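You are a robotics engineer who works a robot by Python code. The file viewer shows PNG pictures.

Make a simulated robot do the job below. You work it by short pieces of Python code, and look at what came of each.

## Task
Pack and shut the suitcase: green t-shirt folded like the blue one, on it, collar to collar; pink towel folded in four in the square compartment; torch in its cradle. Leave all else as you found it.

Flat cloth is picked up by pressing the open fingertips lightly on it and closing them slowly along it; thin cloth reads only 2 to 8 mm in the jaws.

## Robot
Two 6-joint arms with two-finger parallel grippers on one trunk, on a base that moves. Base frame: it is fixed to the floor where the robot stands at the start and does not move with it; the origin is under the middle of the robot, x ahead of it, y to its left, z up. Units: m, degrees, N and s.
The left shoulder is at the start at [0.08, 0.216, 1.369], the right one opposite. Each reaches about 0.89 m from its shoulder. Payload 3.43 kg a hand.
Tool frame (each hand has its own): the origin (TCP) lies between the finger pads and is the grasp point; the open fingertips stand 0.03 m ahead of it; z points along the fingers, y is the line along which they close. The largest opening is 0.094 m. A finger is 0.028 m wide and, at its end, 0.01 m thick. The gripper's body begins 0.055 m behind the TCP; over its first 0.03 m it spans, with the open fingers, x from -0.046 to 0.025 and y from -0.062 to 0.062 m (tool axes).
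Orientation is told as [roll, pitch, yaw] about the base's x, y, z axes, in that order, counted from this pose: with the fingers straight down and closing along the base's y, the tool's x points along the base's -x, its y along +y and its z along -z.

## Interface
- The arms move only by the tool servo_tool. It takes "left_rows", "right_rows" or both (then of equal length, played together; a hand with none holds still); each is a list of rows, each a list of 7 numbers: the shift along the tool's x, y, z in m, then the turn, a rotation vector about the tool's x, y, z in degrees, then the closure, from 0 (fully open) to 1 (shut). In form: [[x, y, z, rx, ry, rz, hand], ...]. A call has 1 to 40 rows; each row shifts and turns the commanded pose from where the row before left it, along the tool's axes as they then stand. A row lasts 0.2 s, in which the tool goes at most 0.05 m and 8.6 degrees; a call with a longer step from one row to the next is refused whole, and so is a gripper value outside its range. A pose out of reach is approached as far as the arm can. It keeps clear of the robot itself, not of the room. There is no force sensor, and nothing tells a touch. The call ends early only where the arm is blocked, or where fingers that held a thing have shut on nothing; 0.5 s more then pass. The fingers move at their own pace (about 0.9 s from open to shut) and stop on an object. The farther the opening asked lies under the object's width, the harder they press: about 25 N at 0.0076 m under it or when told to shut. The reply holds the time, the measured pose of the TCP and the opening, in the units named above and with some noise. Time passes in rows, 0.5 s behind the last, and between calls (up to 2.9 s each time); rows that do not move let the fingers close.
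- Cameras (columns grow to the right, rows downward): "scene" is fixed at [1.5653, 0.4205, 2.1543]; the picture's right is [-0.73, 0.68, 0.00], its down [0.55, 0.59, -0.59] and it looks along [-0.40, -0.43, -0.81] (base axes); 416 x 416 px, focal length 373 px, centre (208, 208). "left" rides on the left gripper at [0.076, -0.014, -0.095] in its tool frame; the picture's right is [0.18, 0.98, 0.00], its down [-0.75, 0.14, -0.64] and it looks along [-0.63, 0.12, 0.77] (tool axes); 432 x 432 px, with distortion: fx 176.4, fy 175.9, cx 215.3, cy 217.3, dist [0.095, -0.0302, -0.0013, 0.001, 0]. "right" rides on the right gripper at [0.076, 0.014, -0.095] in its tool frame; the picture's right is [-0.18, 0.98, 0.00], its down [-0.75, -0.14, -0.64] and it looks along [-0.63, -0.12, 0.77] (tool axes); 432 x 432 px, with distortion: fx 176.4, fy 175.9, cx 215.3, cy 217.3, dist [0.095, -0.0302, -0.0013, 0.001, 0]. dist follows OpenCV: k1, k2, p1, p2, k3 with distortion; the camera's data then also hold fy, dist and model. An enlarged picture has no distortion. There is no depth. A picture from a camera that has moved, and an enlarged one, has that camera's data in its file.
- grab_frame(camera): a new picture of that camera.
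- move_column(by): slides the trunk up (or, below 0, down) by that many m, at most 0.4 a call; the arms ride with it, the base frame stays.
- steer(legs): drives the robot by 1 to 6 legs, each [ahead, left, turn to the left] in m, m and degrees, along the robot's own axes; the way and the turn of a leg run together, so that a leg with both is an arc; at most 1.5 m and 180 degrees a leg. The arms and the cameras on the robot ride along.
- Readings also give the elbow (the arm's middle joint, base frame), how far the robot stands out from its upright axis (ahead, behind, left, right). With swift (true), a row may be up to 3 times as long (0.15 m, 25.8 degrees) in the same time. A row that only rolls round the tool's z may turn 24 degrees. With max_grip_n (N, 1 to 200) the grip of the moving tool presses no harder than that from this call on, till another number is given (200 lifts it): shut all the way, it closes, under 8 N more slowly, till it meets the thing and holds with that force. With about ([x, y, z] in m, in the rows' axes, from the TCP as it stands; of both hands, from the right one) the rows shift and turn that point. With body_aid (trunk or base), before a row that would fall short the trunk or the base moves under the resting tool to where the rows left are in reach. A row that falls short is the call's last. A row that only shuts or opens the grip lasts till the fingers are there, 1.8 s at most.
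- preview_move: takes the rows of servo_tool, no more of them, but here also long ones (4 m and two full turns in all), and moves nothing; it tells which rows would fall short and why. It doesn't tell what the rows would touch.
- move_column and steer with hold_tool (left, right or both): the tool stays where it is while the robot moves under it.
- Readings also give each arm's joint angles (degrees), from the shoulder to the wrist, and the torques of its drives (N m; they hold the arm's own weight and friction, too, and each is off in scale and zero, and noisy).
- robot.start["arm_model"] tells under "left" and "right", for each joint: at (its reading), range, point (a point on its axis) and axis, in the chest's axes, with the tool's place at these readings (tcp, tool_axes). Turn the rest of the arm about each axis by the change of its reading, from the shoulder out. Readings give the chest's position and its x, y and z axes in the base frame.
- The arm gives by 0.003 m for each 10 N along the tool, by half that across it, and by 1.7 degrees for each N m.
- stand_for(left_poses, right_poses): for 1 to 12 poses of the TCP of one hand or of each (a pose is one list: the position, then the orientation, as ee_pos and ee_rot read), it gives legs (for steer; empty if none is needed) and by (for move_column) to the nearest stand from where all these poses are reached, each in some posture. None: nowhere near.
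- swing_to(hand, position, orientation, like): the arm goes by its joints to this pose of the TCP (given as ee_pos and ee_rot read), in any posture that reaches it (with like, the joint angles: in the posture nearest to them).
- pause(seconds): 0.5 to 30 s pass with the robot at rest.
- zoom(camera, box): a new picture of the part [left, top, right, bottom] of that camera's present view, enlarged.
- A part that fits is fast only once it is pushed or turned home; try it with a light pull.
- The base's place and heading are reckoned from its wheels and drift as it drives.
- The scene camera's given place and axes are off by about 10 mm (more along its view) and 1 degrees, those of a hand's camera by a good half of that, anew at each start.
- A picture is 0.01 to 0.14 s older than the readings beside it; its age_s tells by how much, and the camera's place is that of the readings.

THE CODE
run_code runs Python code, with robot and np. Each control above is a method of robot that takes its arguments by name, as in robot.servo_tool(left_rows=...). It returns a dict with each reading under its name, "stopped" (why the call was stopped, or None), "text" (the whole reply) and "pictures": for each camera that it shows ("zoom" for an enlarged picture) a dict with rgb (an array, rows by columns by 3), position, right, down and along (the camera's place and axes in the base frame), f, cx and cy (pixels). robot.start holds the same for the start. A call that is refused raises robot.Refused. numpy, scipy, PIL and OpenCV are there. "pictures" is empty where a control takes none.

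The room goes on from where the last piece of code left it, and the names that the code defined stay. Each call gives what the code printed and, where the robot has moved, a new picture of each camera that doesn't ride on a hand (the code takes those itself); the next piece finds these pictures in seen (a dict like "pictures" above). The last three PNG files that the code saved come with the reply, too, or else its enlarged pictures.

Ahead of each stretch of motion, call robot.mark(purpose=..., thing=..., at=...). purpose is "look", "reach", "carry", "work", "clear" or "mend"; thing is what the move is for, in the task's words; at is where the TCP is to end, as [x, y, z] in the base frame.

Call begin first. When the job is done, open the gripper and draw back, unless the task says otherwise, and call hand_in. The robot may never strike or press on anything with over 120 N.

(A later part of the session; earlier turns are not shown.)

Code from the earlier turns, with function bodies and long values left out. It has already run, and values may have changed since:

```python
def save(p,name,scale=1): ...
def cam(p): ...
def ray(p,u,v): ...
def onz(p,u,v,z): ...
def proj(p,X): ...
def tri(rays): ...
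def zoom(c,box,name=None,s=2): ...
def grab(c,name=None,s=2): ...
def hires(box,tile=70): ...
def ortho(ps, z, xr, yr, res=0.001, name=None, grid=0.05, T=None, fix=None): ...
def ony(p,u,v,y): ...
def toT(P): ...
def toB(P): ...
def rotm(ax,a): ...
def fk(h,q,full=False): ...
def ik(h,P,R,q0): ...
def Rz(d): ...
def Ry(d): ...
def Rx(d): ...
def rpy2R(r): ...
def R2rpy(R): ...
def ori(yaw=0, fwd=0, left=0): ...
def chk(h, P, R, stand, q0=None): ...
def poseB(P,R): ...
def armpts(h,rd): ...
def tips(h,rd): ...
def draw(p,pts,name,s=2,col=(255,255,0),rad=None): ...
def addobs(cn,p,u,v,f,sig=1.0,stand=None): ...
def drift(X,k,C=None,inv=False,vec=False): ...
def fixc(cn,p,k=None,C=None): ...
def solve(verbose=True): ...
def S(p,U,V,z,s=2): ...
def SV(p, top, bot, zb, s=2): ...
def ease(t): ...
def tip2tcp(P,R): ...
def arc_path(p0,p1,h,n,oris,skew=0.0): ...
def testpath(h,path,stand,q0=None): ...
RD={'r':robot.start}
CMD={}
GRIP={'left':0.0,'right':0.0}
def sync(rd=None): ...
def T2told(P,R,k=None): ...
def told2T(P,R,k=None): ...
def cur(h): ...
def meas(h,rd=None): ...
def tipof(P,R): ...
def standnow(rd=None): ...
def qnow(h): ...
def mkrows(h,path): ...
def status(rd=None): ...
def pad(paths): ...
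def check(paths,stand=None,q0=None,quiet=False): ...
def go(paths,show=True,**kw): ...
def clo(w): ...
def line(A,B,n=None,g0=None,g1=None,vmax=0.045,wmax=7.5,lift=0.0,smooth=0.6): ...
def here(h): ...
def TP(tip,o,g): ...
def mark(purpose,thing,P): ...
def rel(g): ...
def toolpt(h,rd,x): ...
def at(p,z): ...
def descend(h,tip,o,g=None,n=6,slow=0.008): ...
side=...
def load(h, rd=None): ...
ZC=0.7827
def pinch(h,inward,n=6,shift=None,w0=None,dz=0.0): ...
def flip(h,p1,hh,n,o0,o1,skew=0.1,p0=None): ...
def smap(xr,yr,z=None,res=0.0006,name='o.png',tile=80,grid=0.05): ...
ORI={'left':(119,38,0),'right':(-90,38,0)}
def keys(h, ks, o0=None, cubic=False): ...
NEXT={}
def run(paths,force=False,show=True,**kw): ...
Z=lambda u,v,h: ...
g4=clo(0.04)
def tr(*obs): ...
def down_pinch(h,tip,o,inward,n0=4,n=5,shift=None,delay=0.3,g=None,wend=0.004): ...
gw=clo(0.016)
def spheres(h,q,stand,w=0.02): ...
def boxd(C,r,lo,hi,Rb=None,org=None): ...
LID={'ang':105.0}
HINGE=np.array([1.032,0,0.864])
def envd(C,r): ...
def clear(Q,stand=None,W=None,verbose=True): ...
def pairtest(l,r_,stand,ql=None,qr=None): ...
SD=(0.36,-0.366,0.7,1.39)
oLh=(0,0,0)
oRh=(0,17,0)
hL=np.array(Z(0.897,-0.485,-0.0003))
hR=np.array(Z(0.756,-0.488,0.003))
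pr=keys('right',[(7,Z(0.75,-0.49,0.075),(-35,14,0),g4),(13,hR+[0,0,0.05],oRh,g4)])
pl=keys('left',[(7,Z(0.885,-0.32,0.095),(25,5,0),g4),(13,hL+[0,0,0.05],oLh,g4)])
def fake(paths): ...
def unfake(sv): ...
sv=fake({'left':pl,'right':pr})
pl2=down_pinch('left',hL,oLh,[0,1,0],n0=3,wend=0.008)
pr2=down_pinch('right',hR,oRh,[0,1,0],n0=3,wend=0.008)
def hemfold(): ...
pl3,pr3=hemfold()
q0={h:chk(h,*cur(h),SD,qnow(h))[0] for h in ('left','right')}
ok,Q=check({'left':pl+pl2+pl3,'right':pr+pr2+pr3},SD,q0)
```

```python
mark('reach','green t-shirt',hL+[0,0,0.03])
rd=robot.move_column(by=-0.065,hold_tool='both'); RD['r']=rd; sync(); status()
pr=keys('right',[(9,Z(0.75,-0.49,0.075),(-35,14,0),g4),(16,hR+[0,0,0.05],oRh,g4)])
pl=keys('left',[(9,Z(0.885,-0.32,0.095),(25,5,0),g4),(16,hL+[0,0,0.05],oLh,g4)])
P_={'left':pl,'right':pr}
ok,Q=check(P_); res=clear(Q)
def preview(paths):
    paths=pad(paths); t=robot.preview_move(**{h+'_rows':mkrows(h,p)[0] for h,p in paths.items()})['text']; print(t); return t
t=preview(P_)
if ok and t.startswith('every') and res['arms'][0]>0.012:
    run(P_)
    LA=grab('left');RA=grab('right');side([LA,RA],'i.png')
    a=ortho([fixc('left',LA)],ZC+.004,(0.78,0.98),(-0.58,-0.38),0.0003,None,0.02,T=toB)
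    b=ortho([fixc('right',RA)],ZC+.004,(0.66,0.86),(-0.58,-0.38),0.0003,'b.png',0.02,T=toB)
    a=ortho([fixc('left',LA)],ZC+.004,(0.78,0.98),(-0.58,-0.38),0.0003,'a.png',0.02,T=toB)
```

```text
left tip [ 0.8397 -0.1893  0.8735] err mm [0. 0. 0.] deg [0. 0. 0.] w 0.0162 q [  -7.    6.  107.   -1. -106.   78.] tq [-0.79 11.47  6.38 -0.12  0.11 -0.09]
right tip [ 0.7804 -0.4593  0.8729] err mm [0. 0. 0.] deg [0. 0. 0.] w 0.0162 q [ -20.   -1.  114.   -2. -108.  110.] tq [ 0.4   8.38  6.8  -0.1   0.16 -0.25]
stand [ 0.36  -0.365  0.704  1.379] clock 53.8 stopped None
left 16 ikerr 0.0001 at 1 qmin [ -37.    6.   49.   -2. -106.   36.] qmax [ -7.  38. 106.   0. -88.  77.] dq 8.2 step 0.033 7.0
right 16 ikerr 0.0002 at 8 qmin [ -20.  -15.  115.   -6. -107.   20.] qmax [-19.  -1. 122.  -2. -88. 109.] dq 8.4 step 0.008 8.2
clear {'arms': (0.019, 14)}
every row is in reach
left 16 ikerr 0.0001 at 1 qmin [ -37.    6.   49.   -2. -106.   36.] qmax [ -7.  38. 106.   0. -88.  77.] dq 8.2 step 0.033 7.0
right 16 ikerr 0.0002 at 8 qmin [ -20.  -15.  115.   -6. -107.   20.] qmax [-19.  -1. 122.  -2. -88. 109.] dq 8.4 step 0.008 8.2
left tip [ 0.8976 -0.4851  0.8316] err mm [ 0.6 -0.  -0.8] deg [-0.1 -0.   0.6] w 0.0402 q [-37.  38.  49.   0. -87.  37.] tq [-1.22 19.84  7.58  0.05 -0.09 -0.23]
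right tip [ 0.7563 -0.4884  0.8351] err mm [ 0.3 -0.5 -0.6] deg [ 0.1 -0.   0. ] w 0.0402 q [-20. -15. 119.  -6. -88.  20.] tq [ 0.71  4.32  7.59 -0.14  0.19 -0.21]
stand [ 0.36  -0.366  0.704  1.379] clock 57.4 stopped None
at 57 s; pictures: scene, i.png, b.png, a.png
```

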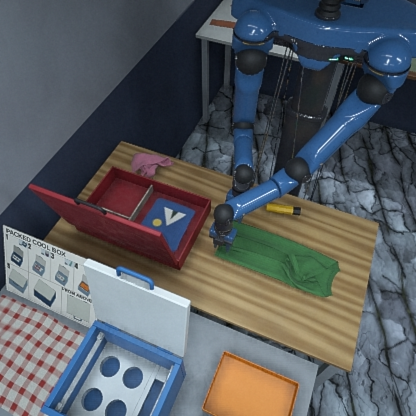

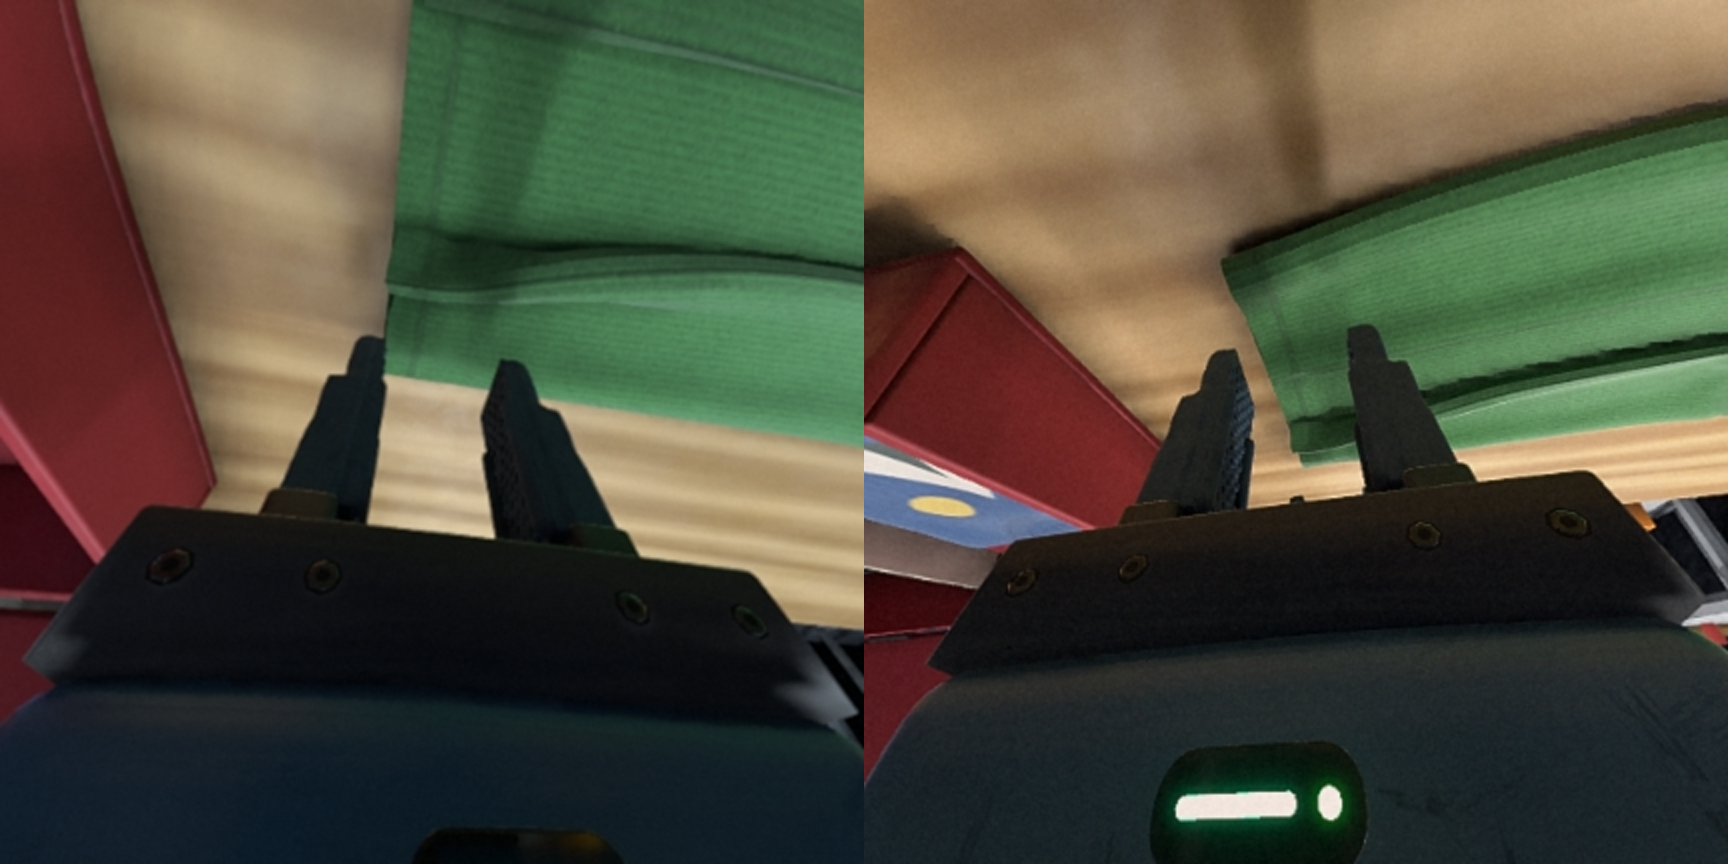

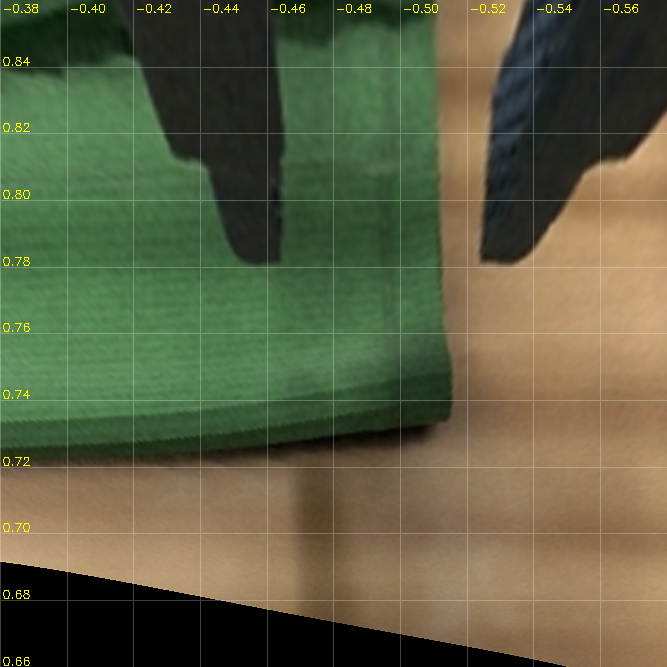

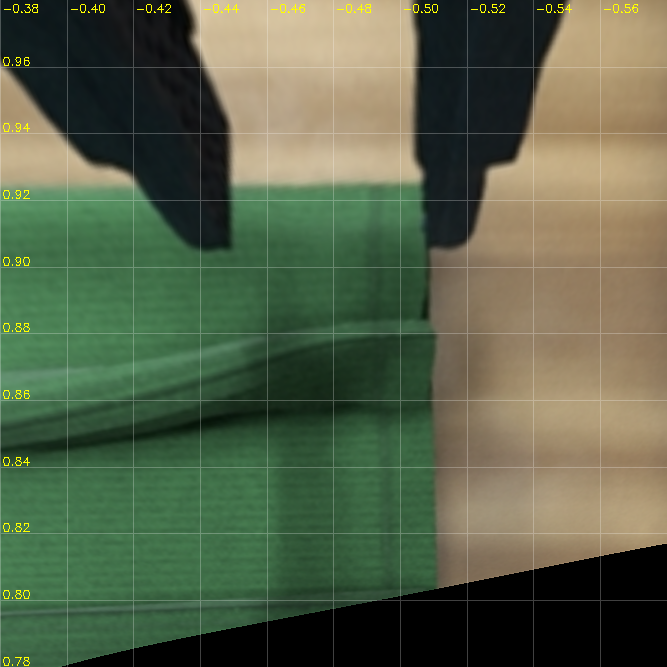

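```python
def zerr(h): return (meas(h)[0]-cur(h)[0])[2]
def touch(targets,n0=3,want=0.0020):
    run({h:keys(h,[(n0,np.array(t)+[0,0,0.006],o,GRIP[h]),(n0+2,t,o,GRIP[h])]) for h,(t,o) in targets.items()})
    for it in range(2):
        adj={h:want-zerr(h) for h in targets if zerr(h)<0.0012}
        if not adj: break
        print('adjust',adj); go({h:[(cur(h)[0]-[0,0,min(d,0.0025)],cur(h)[1],GRIP[h])] for h,d in adj.items()})
def closing(h,inward,n=5,shift=None,delay=0.3,wend=0.004,dz=0.0):
    P,R,g=here(h); w0=(1-g)*0.094; shift=(w0-wend)/2 if shift is None else shift; p=[]
    for i in range(1,n+3):
        s=min(1,max(0,(i-delay)/n*w0/(w0-wend)))
        p.append((P+np.array(inward)*shift*s+np.array([0,0,dz*s]),R,g+(1-g)*min(1,i/n)))
    return p
hL=np.array(Z(0.898,-0.484,-0.0003)); hR=np.array(Z(0.757,-0.488,0.003))
touch({'left':(hL,oLh),'right':(hR,oRh)})
print(load('left'),load('right'))
mark('work','green t-shirt',Z(0.83,-0.07,0.06))
rd=go({'left':closing('left',[0,1,0],wend=0.008),'right':closing('right',[0,1,0],wend=0.008)})
side([zoom('left',[110,60,330,280]),zoom('right',[110,60,330,280])],'h.png')
if min(rd['left_gripper_width'],rd['right_gripper_width'])>0.006:
    a,b=hemfold(); P_={'left':a,'right':b}
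    ok,Q=check(P_); res=clear(Q); t=preview(P_)
    if ok and t.startswith('every') and res['arms'][0]>0.012:
        run(P_)
        _=smap((0.6,1.0),(-0.4,0.08),res=0.0005)
        LA=grab('left');RA=grab('right');side([LA,RA],'i.png')
```

```text
left 5 ikerr 0.0002 at 3 qmin [-37.  39.  32.   0. -85.  36.] qmax [-37.  43.  47.   0. -74.  36.] dq 6.4 step 0.02 0.0
right 5 ikerr 0.0002 at 0 qmin [-20. -15. 110.  -6. -86.  20.] qmax [-20. -15. 117.  -6. -79.  21.] dq 3.6 step 0.02 0.0
left tip [ 0.8989 -0.4841  0.7847] err mm [ 0.8 -0.   2.3] deg [-0.2 -0.2  0.6] w 0.0402 q [-37.  43.  32.   0. -74.  36.] tq [-0.46 19.26  5.48 -0.02  0.12 -0.13]
right tip [ 0.7568 -0.4883  0.7885] err mm [-0.3 -0.3  2.8] deg [-0.  -0.2 -0.1] w 0.0402 q [-20. -15. 110.  -6. -79.  21.] tq [-0.06  2.01  4.28  0.19  0.05 -0.18]
stand [ 0.359 -0.365  0.704  1.379] clock 58.6 stopped None
(np.float64(2.5), np.float64(4.7)) (np.float64(9.3), np.float64(9.2))
left tip [ 0.8997 -0.4695  0.7855] err mm [ 1.8 -1.3  3.1] deg [-0.4  0.2  0.1] w 0.0084 q [-35.  40.  38.   0. -77.  34.] tq [-0.37 16.63  4.02 -0.45 -0.04 -0.13]
right tip [ 0.7573 -0.4723  0.7885] err mm [ 0.1 -0.2  2.7] deg [-0.  -0.3 -0.2] w 0.0036 q [-23. -14. 110.  -7. -80.  24.] tq [-0.04  1.9   5.15 -0.03  0.   -0.19]
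stand [ 0.359 -0.365  0.704  1.379] clock 60.9 stopped None
at 61 s; pictures: scene, h.png
```

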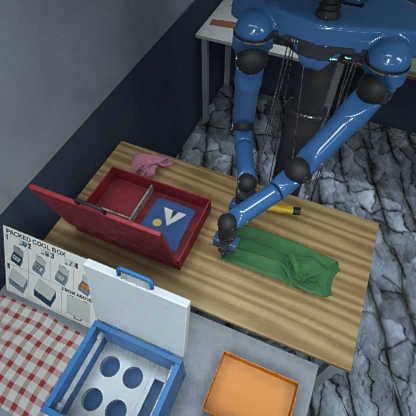

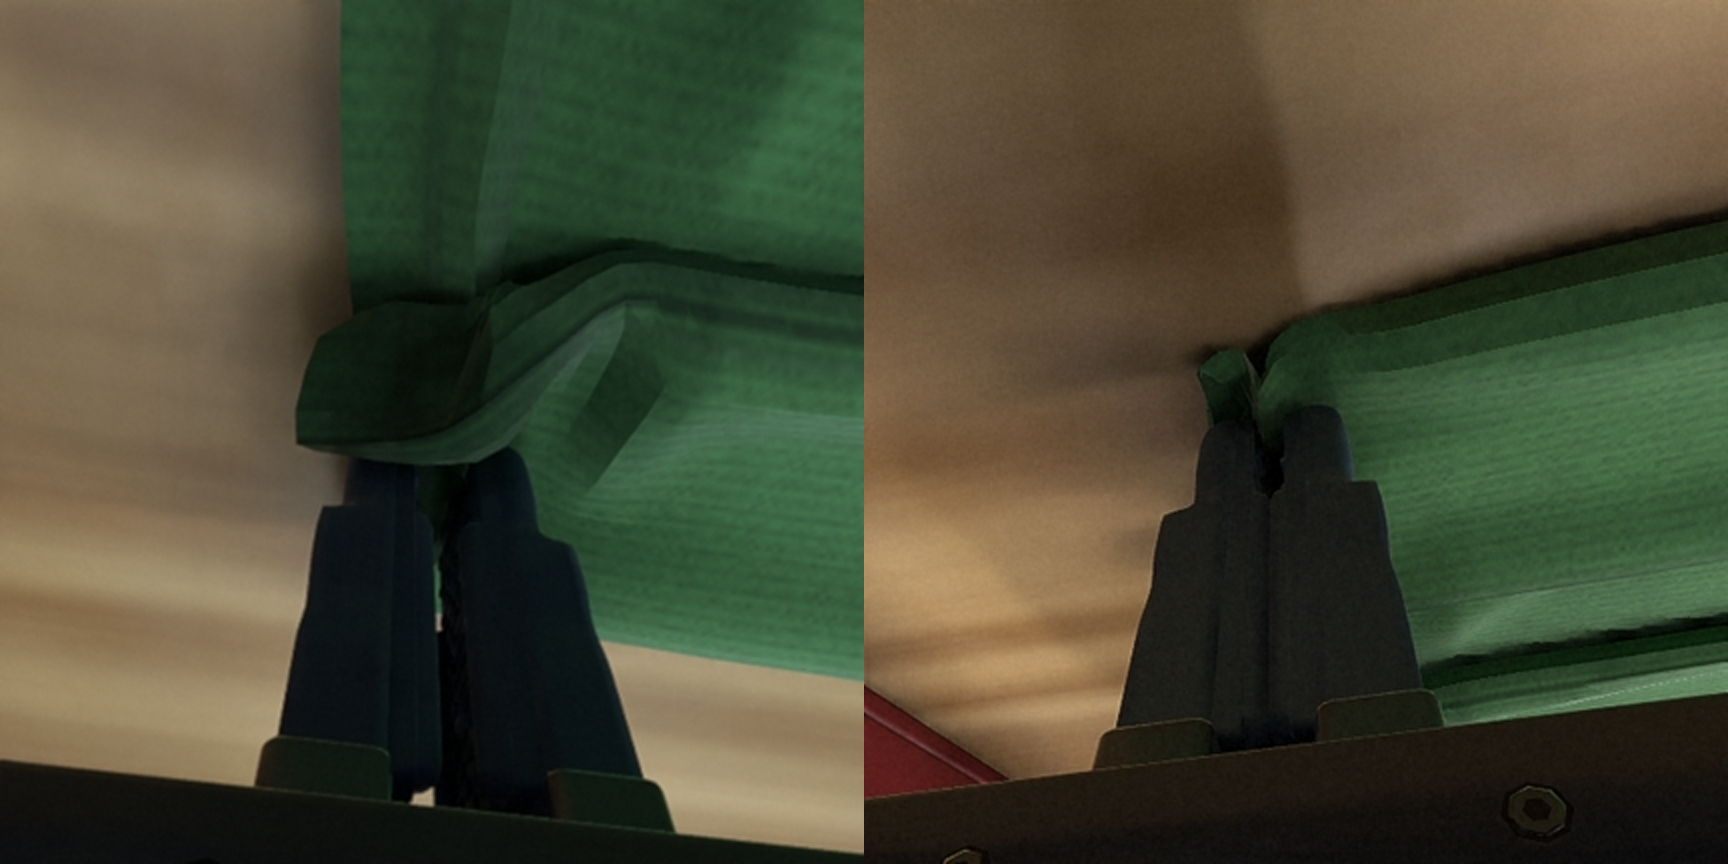

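```python
a,b=hemfold(); P_={'left':a,'right':b}
ok,Q=check(P_); res=clear(Q); t=preview(P_)
if ok and t.startswith('every') and res['arms'][0]>0.012:
    run(P_)
    _=smap((0.6,1.0),(-0.4,0.08),res=0.0005)
    LA=grab('left');RA=grab('right');side([LA,RA],'i.png')
```

```text
left 19 ikerr 0.0002 at 18 qmin [ -35.   11.   43.    0. -102.  -28.] qmax [ 23.  38. 100.  32. -80.  34.] dq 9.6 step 0.032 2.9
right 19 ikerr 0.0001 at 0 qmin [-59. -15.  73.  -6. -81.  24.] qmax [-23.  15. 122.  -0. -45.  66.] dq 6.2 step 0.029 3.1
clear {'arms': (0.021, 0)}
right hand would fall short: row 17, 18, 19 (row 17: the arm would meet the robot's body; short by 0.012 m and 1.0 degrees; no clear posture reaches the last pose from here; it does with the base 0.0 m ahead and 0.1 to the left; it does with the tool turned by [-14.0, 6.0, 3.0] degrees about the base axes; with body_aid the robot looks for a place from which the rows are in reach)
at 61 s; pictures: scene
```

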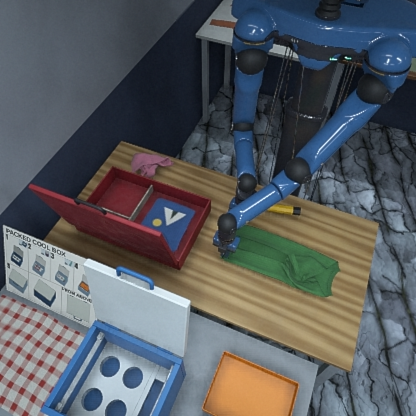

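```python
def hemfold(oL=(-5,15,-28),oR=(-5,25,35)):
    oL=np.array(oL,float);oR=np.array(oR,float);r0=np.array([0,17,0.])
    fr=lambda f:tuple(r0+(oR-r0)*f)
    a=keys('left',[(3,Z(0.897,-0.435,0.04),tuple(oL*0.1),1),(8,Z(0.897,-0.32,0.115),tuple(oL*0.5),1),(12,Z(0.898,-0.205,0.118),tuple(oL*0.8),1),(16,Z(0.90,-0.115,0.068),tuple(oL*0.95),1),(19,Z(0.902,-0.075,0.036),tuple(oL),1)])
    b=keys('right',[(3,Z(0.756,-0.438,0.042),fr(0.2),1),(8,Z(0.756,-0.322,0.115),fr(0.6),1),(12,Z(0.757,-0.205,0.118),fr(0.85),1),(16,Z(0.759,-0.11,0.068),fr(0.97),1),(19,Z(0.761,-0.068,0.036),fr(1),1)])
    return a,b
for oL,oR in [((-5,15,-28),(-5,25,35)),((-5,15,-45),(-5,25,35)),((-5,15,-35),(-5,14,25)),((-5,15,-35),(-5,10,35)),((-5,10,-35),(-5,15,45)),((-5,10,-35),(-5,5,40)),((-5,10,-40),(-5,10,30))]:
    a,b=hemfold(oL,oR); P_={'left':a,'right':b}; ok,Q=check(P_,quiet=True); res=clear(Q,verbose=False)
    print(oL,oR,ok,res['arms'],Q['right'][-1].round(0),end=' '); preview(P_)
```

```text
(-5, 15, -28) (-5, 25, 35) True (0.019, 1) [-59.  15.  73.  -5. -45.  66.] right hand would fall short: row 17, 18, 19 (row 17: the arm would meet the robot's body; short by 0.01 m and 0.0 degrees; no clear posture reaches the last pose from here; it does with the base 0.0 m ahead and 0.1 to the left; it does with the tool turned by [-14.0, 6.0, 3.0] degrees about the base axes; with body_aid the robot looks for a place from which the rows are in reach)
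(-5, 15, -45) (-5, 25, 35) True (0.019, 1) [-59.  15.  73.  -5. -45.  66.] right hand would fall short: row 17, 18, 19 (row 17: the arm would meet the robot's body; short by 0.01 m and 0.0 degrees; no clear posture reaches the last pose from here; it does with the base 0.0 m ahead and 0.1 to the left; it does with the tool turned by [-14.0, 6.0, 3.0] degrees about the base axes; with body_aid the robot looks for a place from which the rows are in reach)
(-5, 15, -35) (-5, 14, 25) True (0.014, 3) [-57.  23.  68.   2. -62.  62.] every row is in reach
(-5, 15, -35) (-5, 10, 35) True (0.014, 2) [-53.  19.  70.  15. -56.  54.] every row is in reach
(-5, 10, -35) (-5, 15, 45) True (0.018, 1) [-52.  14.  72.  21. -42.  48.] every row is in reach
(-5, 10, -35) (-5, 5, 40) True (0.015, 2) [-49.  19.  68.  25. -55.  46.] every row is in reach
(-5, 10, -40) (-5, 10, 30) True (0.016, 2) [-54.  22.  69.  10. -60.  57.] every row is in reach
at 61 s; pictures: scene
```

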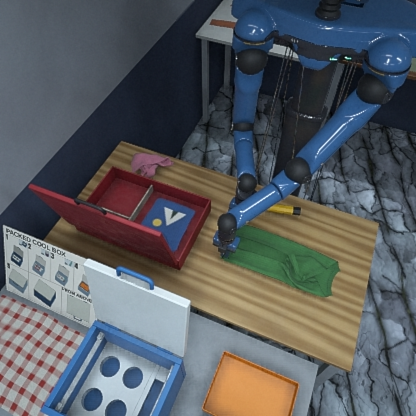

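```python
a=keys('left',[(3,Z(0.897,-0.435,0.04),(0,0,-4),1),(8,Z(0.897,-0.32,0.115),(0,4,-17),1),(12,Z(0.898,-0.205,0.118),(-2,9,-27),1),(16,Z(0.90,-0.115,0.068),(-4,11,-33),1),(19,Z(0.902,-0.075,0.036),(-5,12,-35),1)])
b=keys('right',[(3,Z(0.756,-0.438,0.042),(0,21,6),1),(8,Z(0.756,-0.322,0.115),(0,24,20),1),(12,Z(0.757,-0.205,0.118),(-2,20,28),1),(16,Z(0.759,-0.11,0.068),(-4,15,31),1),(19,Z(0.761,-0.068,0.036),(-5,13,31),1)])
P_={'left':a,'right':b}
ok,Q=check(P_); res=clear(Q); t=preview(P_)
if ok and t.startswith('every') and res['arms'][0]>0.012:
    run(P_)
    _=smap((0.6,1.0),(-0.4,0.08),res=0.0005)
    LA=grab('left');RA=grab('right');side([LA,RA],'i.png')
```

```text
left 19 ikerr 0.0002 at 18 qmin [ -35.   13.   43.    1. -102.  -30.] qmax [ 26.  37.  97.  37. -80.  34.] dq 9.9 step 0.032 3.1
right 19 ikerr 0.0001 at 0 qmin [-55. -15.  70.  -6. -82.  24.] qmax [-23.  20. 122.   8. -57.  58.] dq 6.6 step 0.03 3.1
clear {'arms': (0.021, 0)}
every row is in reach
left 19 ikerr 0.0002 at 18 qmin [ -35.   13.   43.    1. -102.  -30.] qmax [ 26.  37.  97.  37. -80.  34.] dq 9.9 step 0.032 3.1
right 19 ikerr 0.0001 at 0 qmin [-55. -15.  70.  -6. -82.  24.] qmax [-23.  20. 122.   8. -57.  58.] dq 6.6 step 0.03 3.1
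left tip [ 0.9012 -0.0744  0.8175] err mm [-0.9  0.5 -1.2] deg [0.1 0.  0.5] w 0.0078 q [ 26.  18.  71.  37. -94. -30.] tq [-1.81 14.54  6.99  0.58 -0.01 -0.14]
right tip [ 0.7604 -0.0688  0.8186] err mm [-0.8 -0.8 -0.1] deg [-0.1 -0.4  0.1] w 0.0033 q [-55.  19.  71.   7. -57.  58.] tq [ 0.41 15.24  7.95  0.18  0.51 -0.22]
stand [ 0.36  -0.365  0.697  1.379] clock 65.3 stopped None
at 66 s; pictures: scene, o.png, i.png
```

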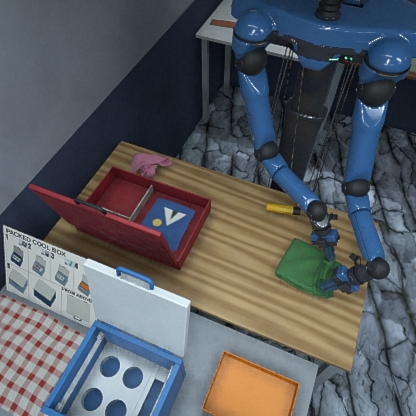

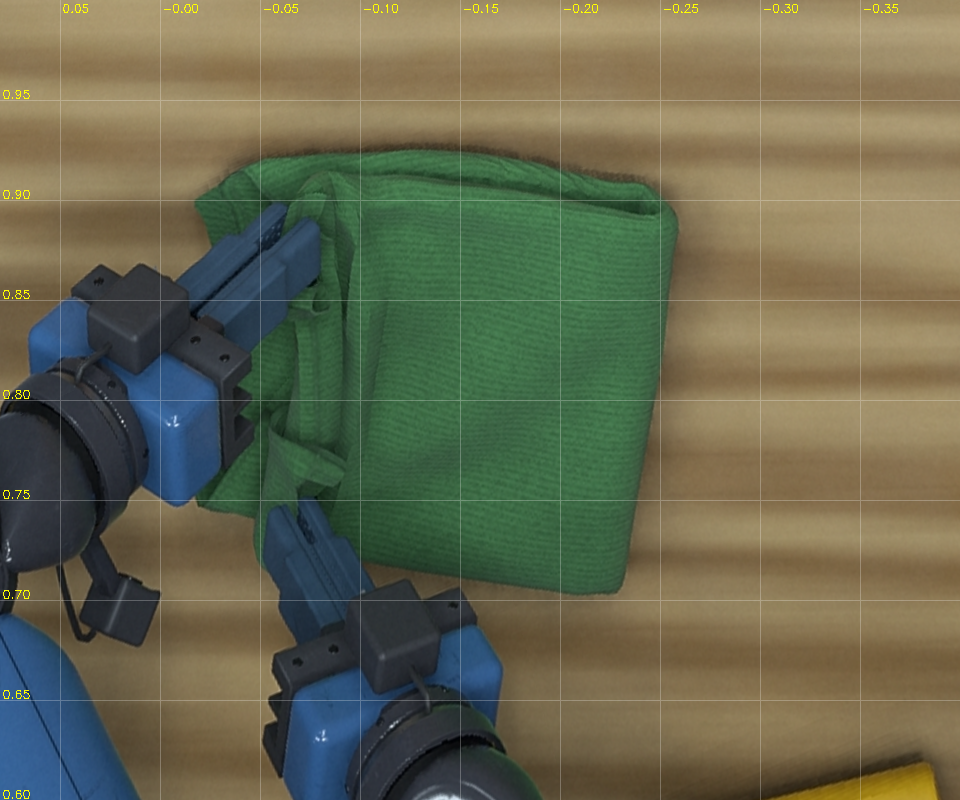

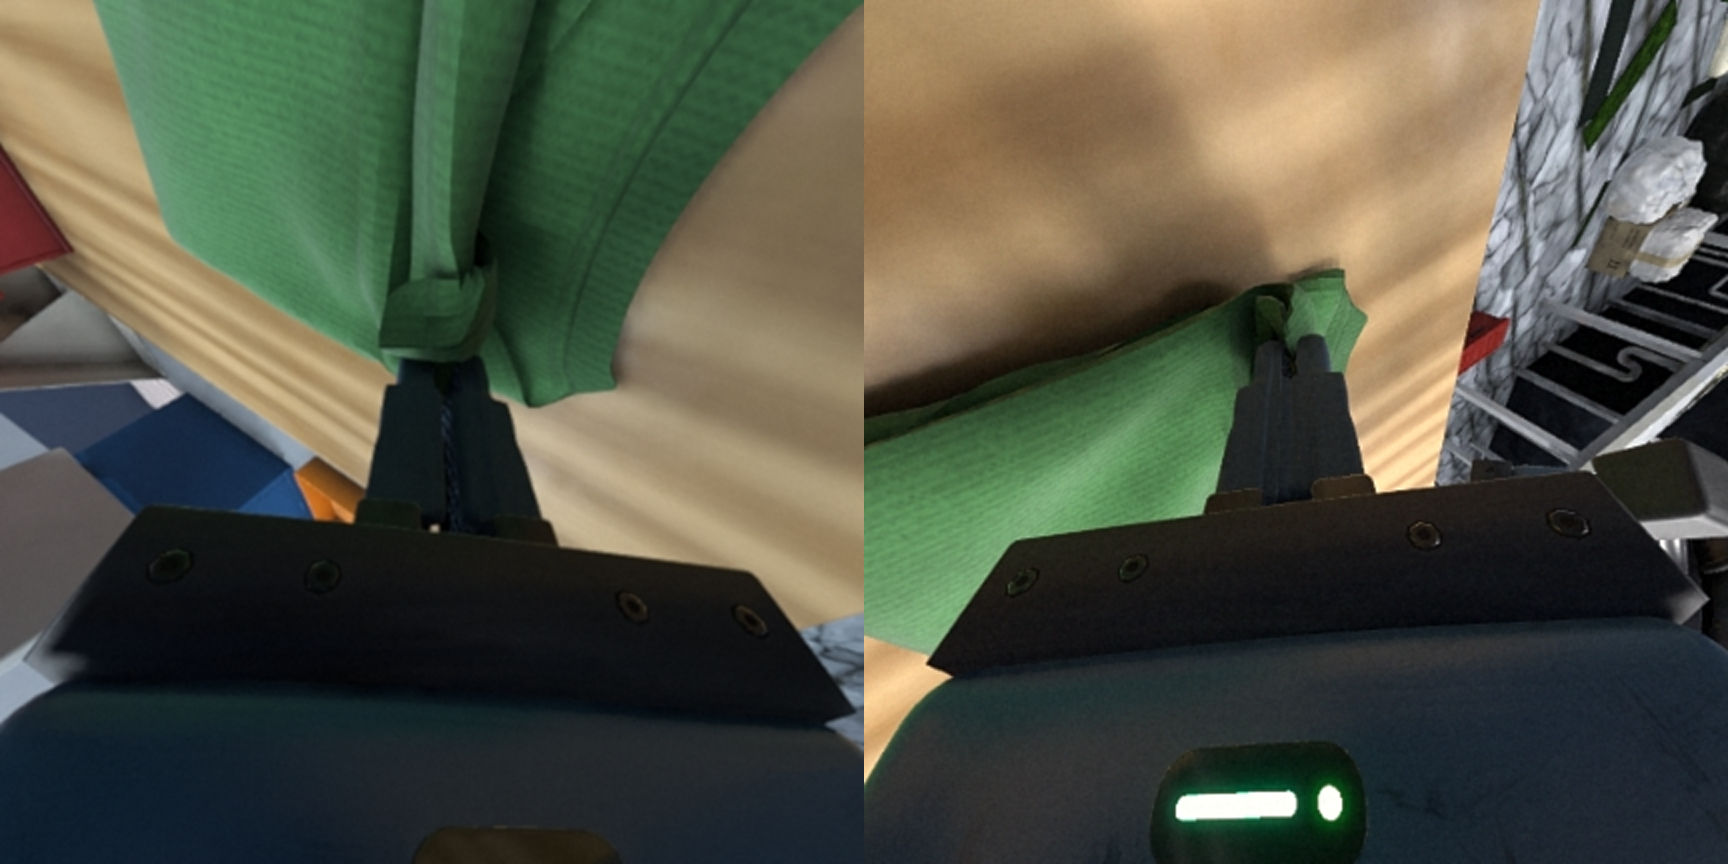

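```python
gw=clo(0.02)
a=keys('left',[(2,Z(0.905,-0.068,0.03),(-6,12,-32),1),(4,Z(0.906,-0.063,0.029),(-6,12,-29),gw),(9,Z(0.91,-0.005,0.023),(-6,10,-22),gw),(12,Z(0.91,0.0,0.06),(-6,10,-22),gw),(16,Z(0.91,-0.06,0.11),(-6,8,-22),gw)])
b=keys('right',[(2,Z(0.763,-0.063,0.032),(-6,13,32),1),(4,Z(0.764,-0.058,0.031),(-6,13,34),clo(0.016)),(9,Z(0.768,-0.005,0.03),(-6,10,45),clo(0.016)),(12,Z(0.762,-0.02,0.07),(-6,10,45),gw),(16,Z(0.74,-0.14,0.11),(-6,16,36),gw)])
P_={'left':a,'right':b}
ok,Q=check(P_); res=clear(Q); t=preview(P_)
mark('clear','green t-shirt',a[-1][0])
if ok and t.startswith('every') and res['arms'][0]>0.012:
    run(P_)
    _=smap((0.6,1.0),(-0.4,0.08),res=0.0005)
    LA=grab('left');RA=grab('right');side([LA,RA],'i.png')
```

```text
left 16 ikerr 0.0001 at 15 qmin [  21.   18.   67.   24. -106.  -34.] qmax [ 28.  23.  87.  36. -91. -21.] dq 4.4 step 0.026 2.0
right 16 ikerr 0.0001 at 3 qmin [-55.   5.  52.   8. -68.  46.] qmax [-51.  27. 101.  27. -38.  59.] dq 11.6 step 0.043 3.7
clear {'arms': (0.022, 12), 'r_table': (0.051, 8)}
every row is in reach
left 16 ikerr 0.0001 at 15 qmin [  21.   18.   67.   24. -106.  -34.] qmax [ 28.  23.  87.  36. -91. -21.] dq 4.4 step 0.026 2.0
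right 16 ikerr 0.0001 at 3 qmin [-55.   5.  52.   8. -68.  46.] qmax [-51.  27. 101.  27. -38.  59.] dq 11.6 step 0.043 3.7
left tip [ 0.9091 -0.0594  0.8915] err mm [-0.9  0.6 -1.2] deg [-0.1  0.   0.4] w 0.0198 q [  21.   20.   87.   24. -106.  -21.] tq [-0.09 16.36  6.39  0.46  0.02 -0.1 ]
right tip [ 0.7398 -0.1407  0.8923] err mm [-0.2 -0.8 -0.4] deg [ 0.1 -0.   0.3] w 0.0201 q [-51.   5. 101.  10. -68.  57.] tq [ 0.42 11.43  7.61  0.05  0.56 -0.2 ]
stand [ 0.36  -0.365  0.71   1.379] clock 69.2 stopped None
at 69 s; pictures: scene, o.png, i.png
```

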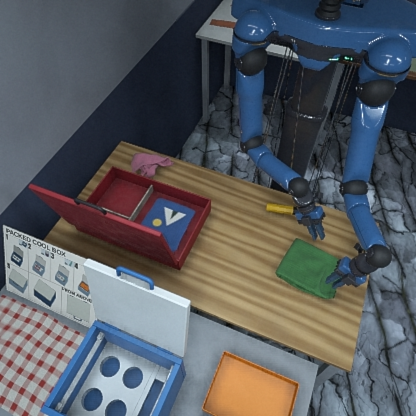

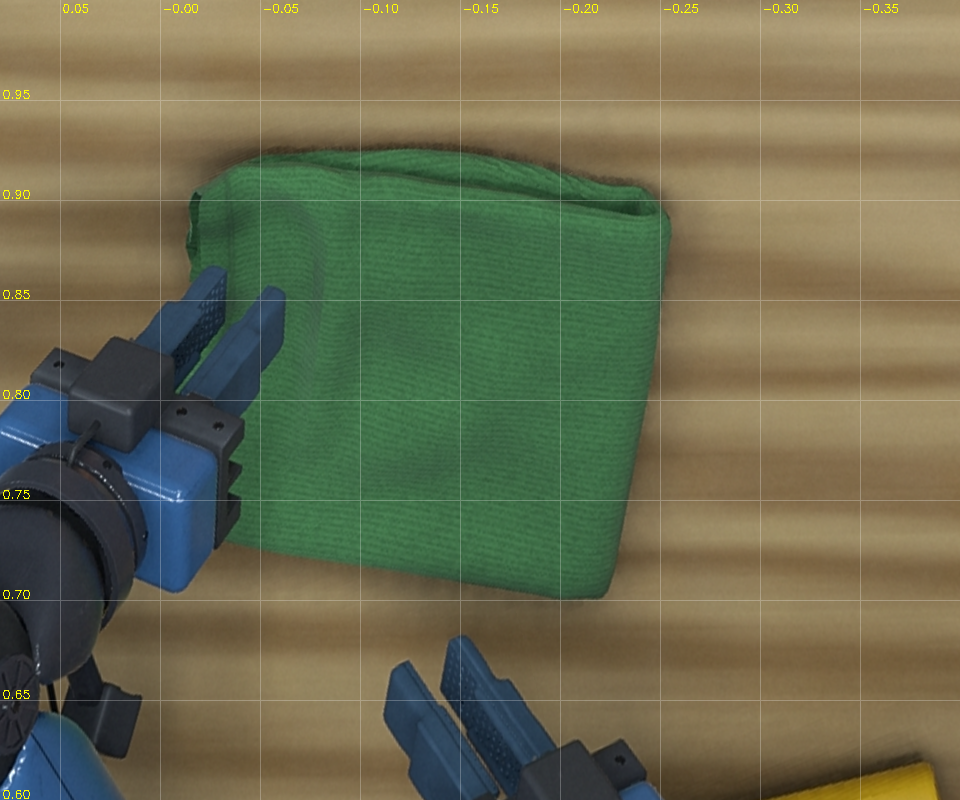

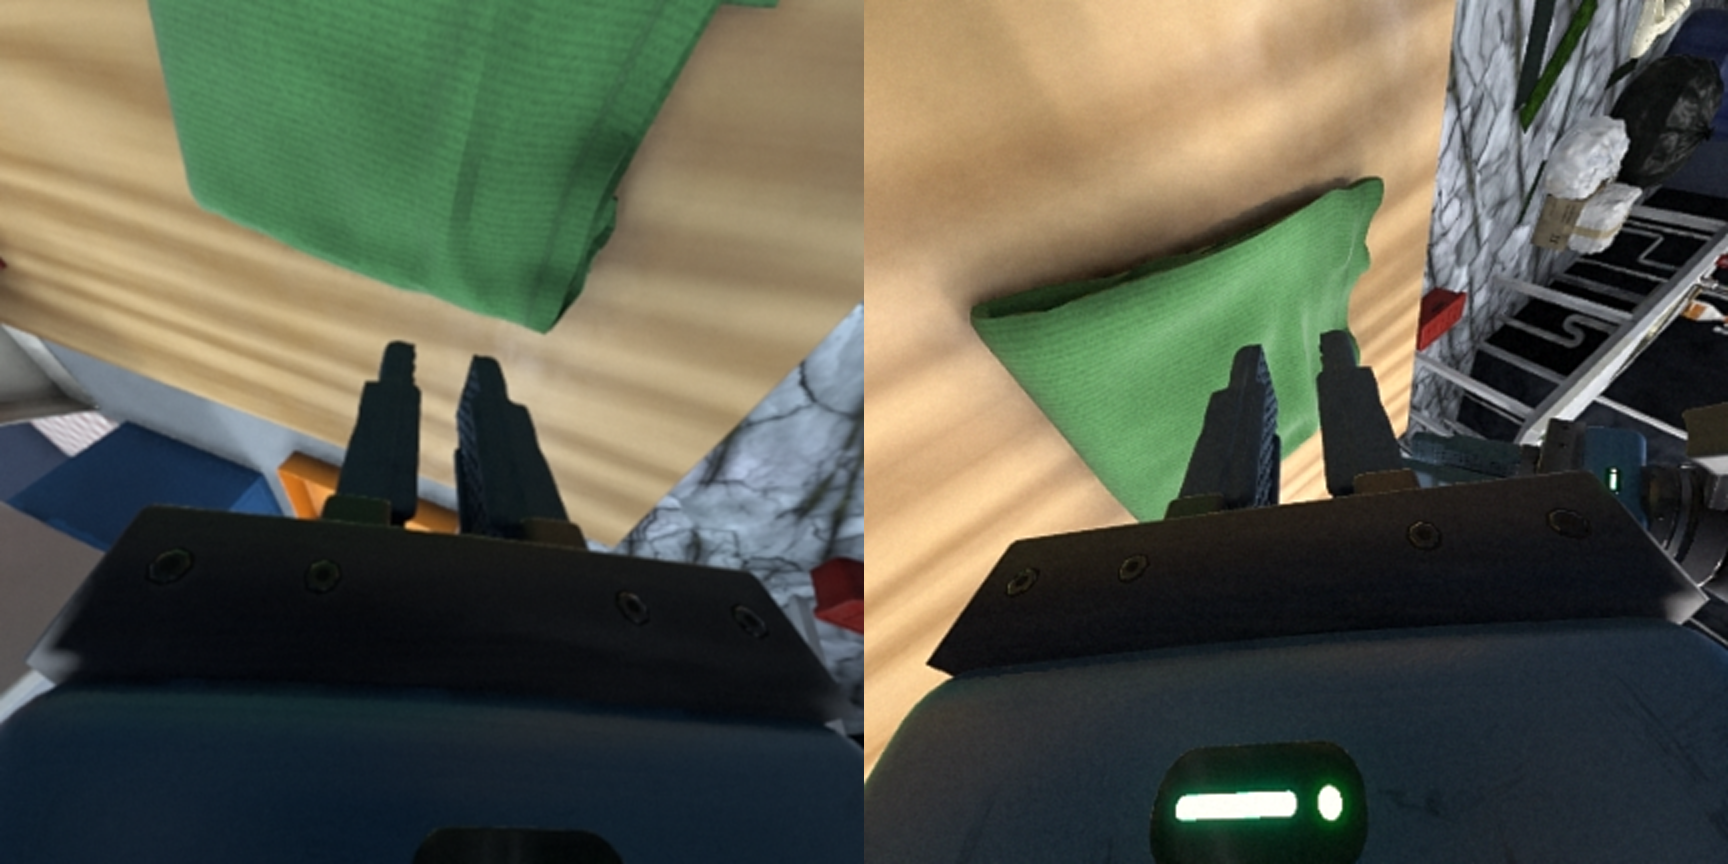

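```python
RZ5=zoom('right',[40,70,280,310],'rz.png',2)
SZ5=zoom('scene',[270,230,345,305],'sz.png',2.4)
def pairkeys(ks,sep,g=1.0):
    # ks: (row, centre tip xyz, phi, tau, lamL, lamR[, sep])
    out={'left':[],'right':[]}
    for k in ks:
        row,c,phi,tau,lL,lR=k[:6]; sp_=k[6] if len(k)>6 else sep
        e=np.array([np.cos(np.radians(phi)),np.sin(np.radians(phi)),0]); m=np.array([-e[1],e[0],0])
        for h,s,lam in (('left',1,-lL),('right',-1,lR)):
            lean=tau*m+lam*e
            out[h].append((row,np.array(c)+s*sp_/2*e,(phi,lean[0],lean[1]),k[7] if len(k)>7 else g))
    return out
g55=clo(0.055)
SD=(0.36,-0.365,0.7,1.505)
c0=np.array([0.8135,-0.219,0.786])
K=pairkeys([(10,c0+[0,0,0.07],-9,8,0,15,0.139,g55),(15,c0,-9,8,0,15,0.139,g55),(20,c0+[0.003,0.022,0.002],-9,8,0,15),
   (24,Z(0.82,-0.21,0.08),-2,6,0,17),(29,Z(0.83,-0.25,0.18),25,-6,2,20),(34,Z(0.85,-0.32,0.275),60,-26,8,16),(39,Z(0.88,-0.40,0.325),90,-42,12,12)],0.139)
P_={h:keys(h,K[h]) for h in K}
q0={h:chk(h,*cur(h),SD,qnow(h))[0] for h in ('left','right')}
ok,Q=check(P_,SD,q0); clear(Q,SD)
for i in range(0,39,2): print(i,clear({h:Q[h][i:i+1] for h in Q},SD,verbose=False)['arms'][0],Q['left'][i].round(0),Q['right'][i].round(0))
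```

```text
left 39 ikerr 0.0001 at 0 qmin [ -26.   -1.   39.   -9. -103.  -29.] qmax [ 20.  25. 123.  23. -65. 114.] dq 11.1 step 0.028 9.1
right 39 ikerr 0.0002 at 17 qmin [-56.  -6.  42. -17. -93. -76.] qmax [-12.  22. 128.  12. -46.  73.] dq 12.7 step 0.032 8.3
clear {'arms': (-0.054, 8)}
0 0.103 [ 20.  20.  64.  23. -85. -29.] [-51.   6.  78.  12. -46.  53.]
2 0.082 [ 14.  17.  70.  17. -84. -23.] [-52.   6.  78.   6. -52.  57.]
4 0.029 [  4.  14.  74.   7. -84. -12.] [-53.   8.  78.  -1. -60.  62.]
6 -0.027 [ -7.  15.  72.  -2. -84.  -2.] [-54.  10.  76.  -7. -67.  65.]
8 -0.054 [-14.  17.  66.  -7. -84.   5.] [-55.  12.  72. -10. -70.  67.]
10 -0.047 [-15.  18.  61.  -8. -80.   7.] [-55.  13.  68. -11. -67.  68.]
12 -0.023 [-15.  22.  49.  -8. -71.   8.] [-55.  15.  57. -12. -59.  70.]
14 -0.003 [-15.  25.  39.  -9. -65.   9.] [-55.  18.  49. -13. -53.  71.]
16 -0.005 [-14.  24.  40.  -9. -65.   8.] [-56.  19.  46. -13. -53.  72.]
18 -0.007 [-13.  24.  41.  -9. -65.   7.] [-56.  22.  42. -13. -52.  73.]
20 -0.014 [-12.  23.  44.  -8. -68.   6.] [-56.  21.  46. -13. -54.  72.]
22 -0.04 [-12.  19.  58.  -7. -79.   8.] [-55.  15.  64. -12. -65.  65.]
24 -0.049 [-11.  18.  69.  -5. -87.  12.] [-54.  10.  77. -12. -73.  56.]
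26 -0.021 [ -9.  17.  78.   0. -94.  21.] [-52.   7.  89. -13. -81.  41.]
28 0.018 [  -7.   16.   86.    6. -100.   32.] [-49.   3. 100. -14. -87.  24.]
30 0.035 [  -5.   14.   96.   13. -103.   46.] [-45.   1. 109. -16. -92.   4.]
32 0.038 [  -4.    9.  107.   18. -100.   63.] [-40.  -1. 118. -17. -93. -17.]
34 0.039 [ -9.   4. 116.  15. -93.  80.] [-33.  -3. 123. -16. -90. -38.]
36 0.038 [-20.   0. 122.   2. -83. 102.] [-20.  -6. 127.  -6. -82. -63.]
38 0.042 [-26.  -1. 123.  -7. -79. 114.] [-12.  -6. 128.   2. -78. -76.]
at 69 s; pictures: rz.png, sz.png
```

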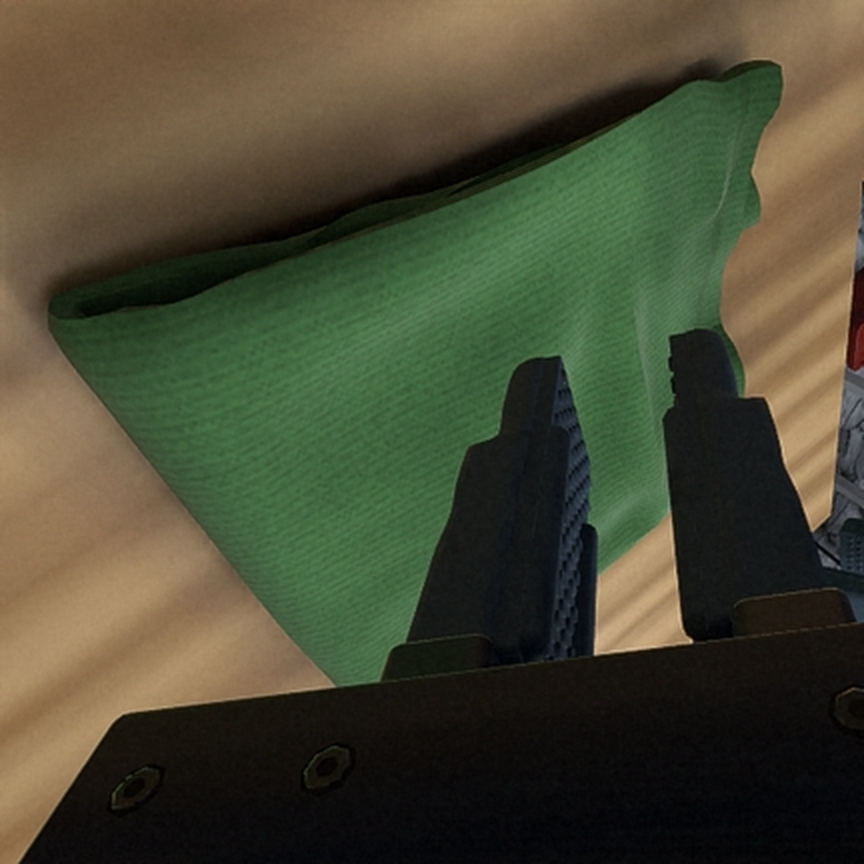

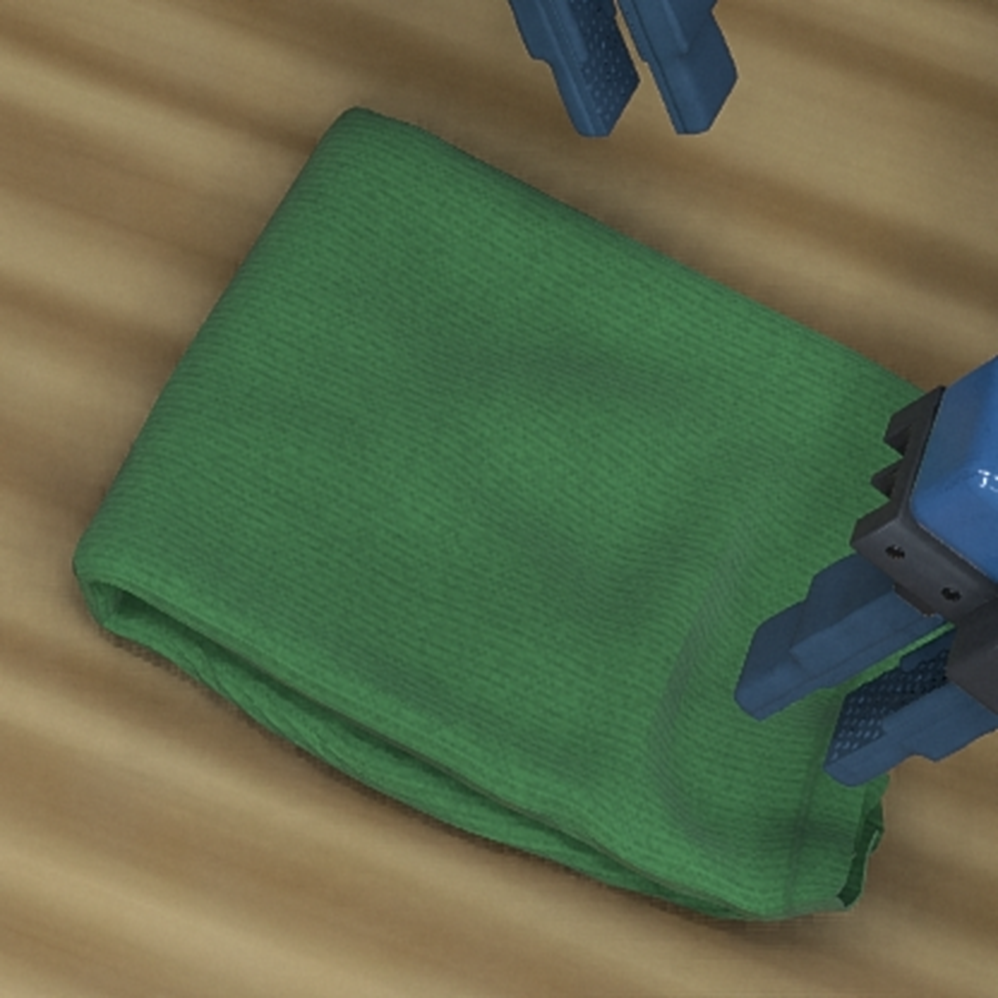

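```python
print(tr(('scene',SZ5,1,352,112,2.4),('right',RZ5,1,52,312,2)))
e9=np.array([np.cos(np.radians(-9)),np.sin(np.radians(-9)),0]); m9=np.array([-e9[1],e9[0],0])
def oo(tau,lam,phi=-9):
    e=np.array([np.cos(np.radians(phi)),np.sin(np.radians(phi))]); m=np.array([-e[1],e[0]]); l=tau*m+lam*e
    return (phi,l[0],l[1])
for cz in (1.505,):
  SD=(0.36,-0.365,0.7,cz)
  for tL in (5,0,-5):
    for tR,lR in ((8,15),(15,15),(20,15),(15,22),(20,22),(25,18)):
        print(cz,tL,tR,lR,[pairtest((c0+0.0695*e9+d,oo(tL,0)),(c0-0.0695*e9+d,oo(tR,lR)),SD,[-15,25,39,-9,-65,9],[-55,18,49,-13,-53,71])[2] for d in (np.array([0,0,0.03]),0,0.022*m9)],pairtest((c0+0.0695*e9,oo(tL,0)),(c0-0.0695*e9+0.022*m9,oo(tR,lR)),SD,[-15,25,39,-9,-65,9],[-55,18,49,-13,-53,71])[5])
```

```text
(array([ 0.71 , -0.221,  0.009]), array([0., 0.]))
1.505 5 8 15 [-0.027, -0.003, -0.005] [-56.  23.  41. -13. -51.  73.]
1.505 5 15 15 [-0.01, 0.011, 0.008] [-55.  17.  48. -10. -46.  70.]
1.505 5 20 15 [0.006, 0.018, 0.018] [-53.  14.  51.  -6. -41.  67.]
1.505 5 15 22 [0.004, 0.027, 0.027] [-58.  16.  48. -21. -43.  81.]
1.505 5 20 22 [0.019, 0.029, 0.029] [-57.  13.  51. -19. -38.  79.]
1.505 5 25 18 [0.026, 0.026, 0.026] [-54.  11.  53.  -8. -34.  69.]
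1.505 0 8 15 [-0.022, 0.0, -0.002] [-56.  23.  41. -13. -51.  73.]
1.505 0 15 15 [-0.002, 0.017, 0.014] [-55.  17.  48. -10. -46.  70.]
1.505 0 20 15 [0.015, 0.022, 0.022] [-53.  14.  51.  -6. -41.  67.]
1.505 0 15 22 [0.01, 0.029, 0.029] [-58.  16.  48. -21. -43.  81.]
1.505 0 20 22 [0.026, 0.032, 0.032] [-57.  13.  51. -19. -38.  79.]
1.505 0 25 18 [0.03, 0.03, 0.03] [-54.  11.  53.  -8. -34.  69.]
1.505 -5 8 15 [-0.015, 0.006, 0.003] [-56.  23.  41. -13. -51.  73.]
1.505 -5 15 15 [0.007, 0.022, 0.021] [-55.  17.  48. -10. -46.  70.]
1.505 -5 20 15 [0.024, 0.027, 0.027] [-53.  14.  51.  -6. -41.  67.]
1.505 -5 15 22 [0.017, 0.033, 0.033] [-58.  16.  48. -21. -43.  81.]
1.505 -5 20 22 [0.034, 0.037, 0.037] [-57.  13.  51. -19. -38.  79.]
1.505 -5 25 18 [0.036, 0.036, 0.036] [-54.  11.  53.  -8. -34.  69.]
at 69 s; pictures: none, as the robot has not moved
```

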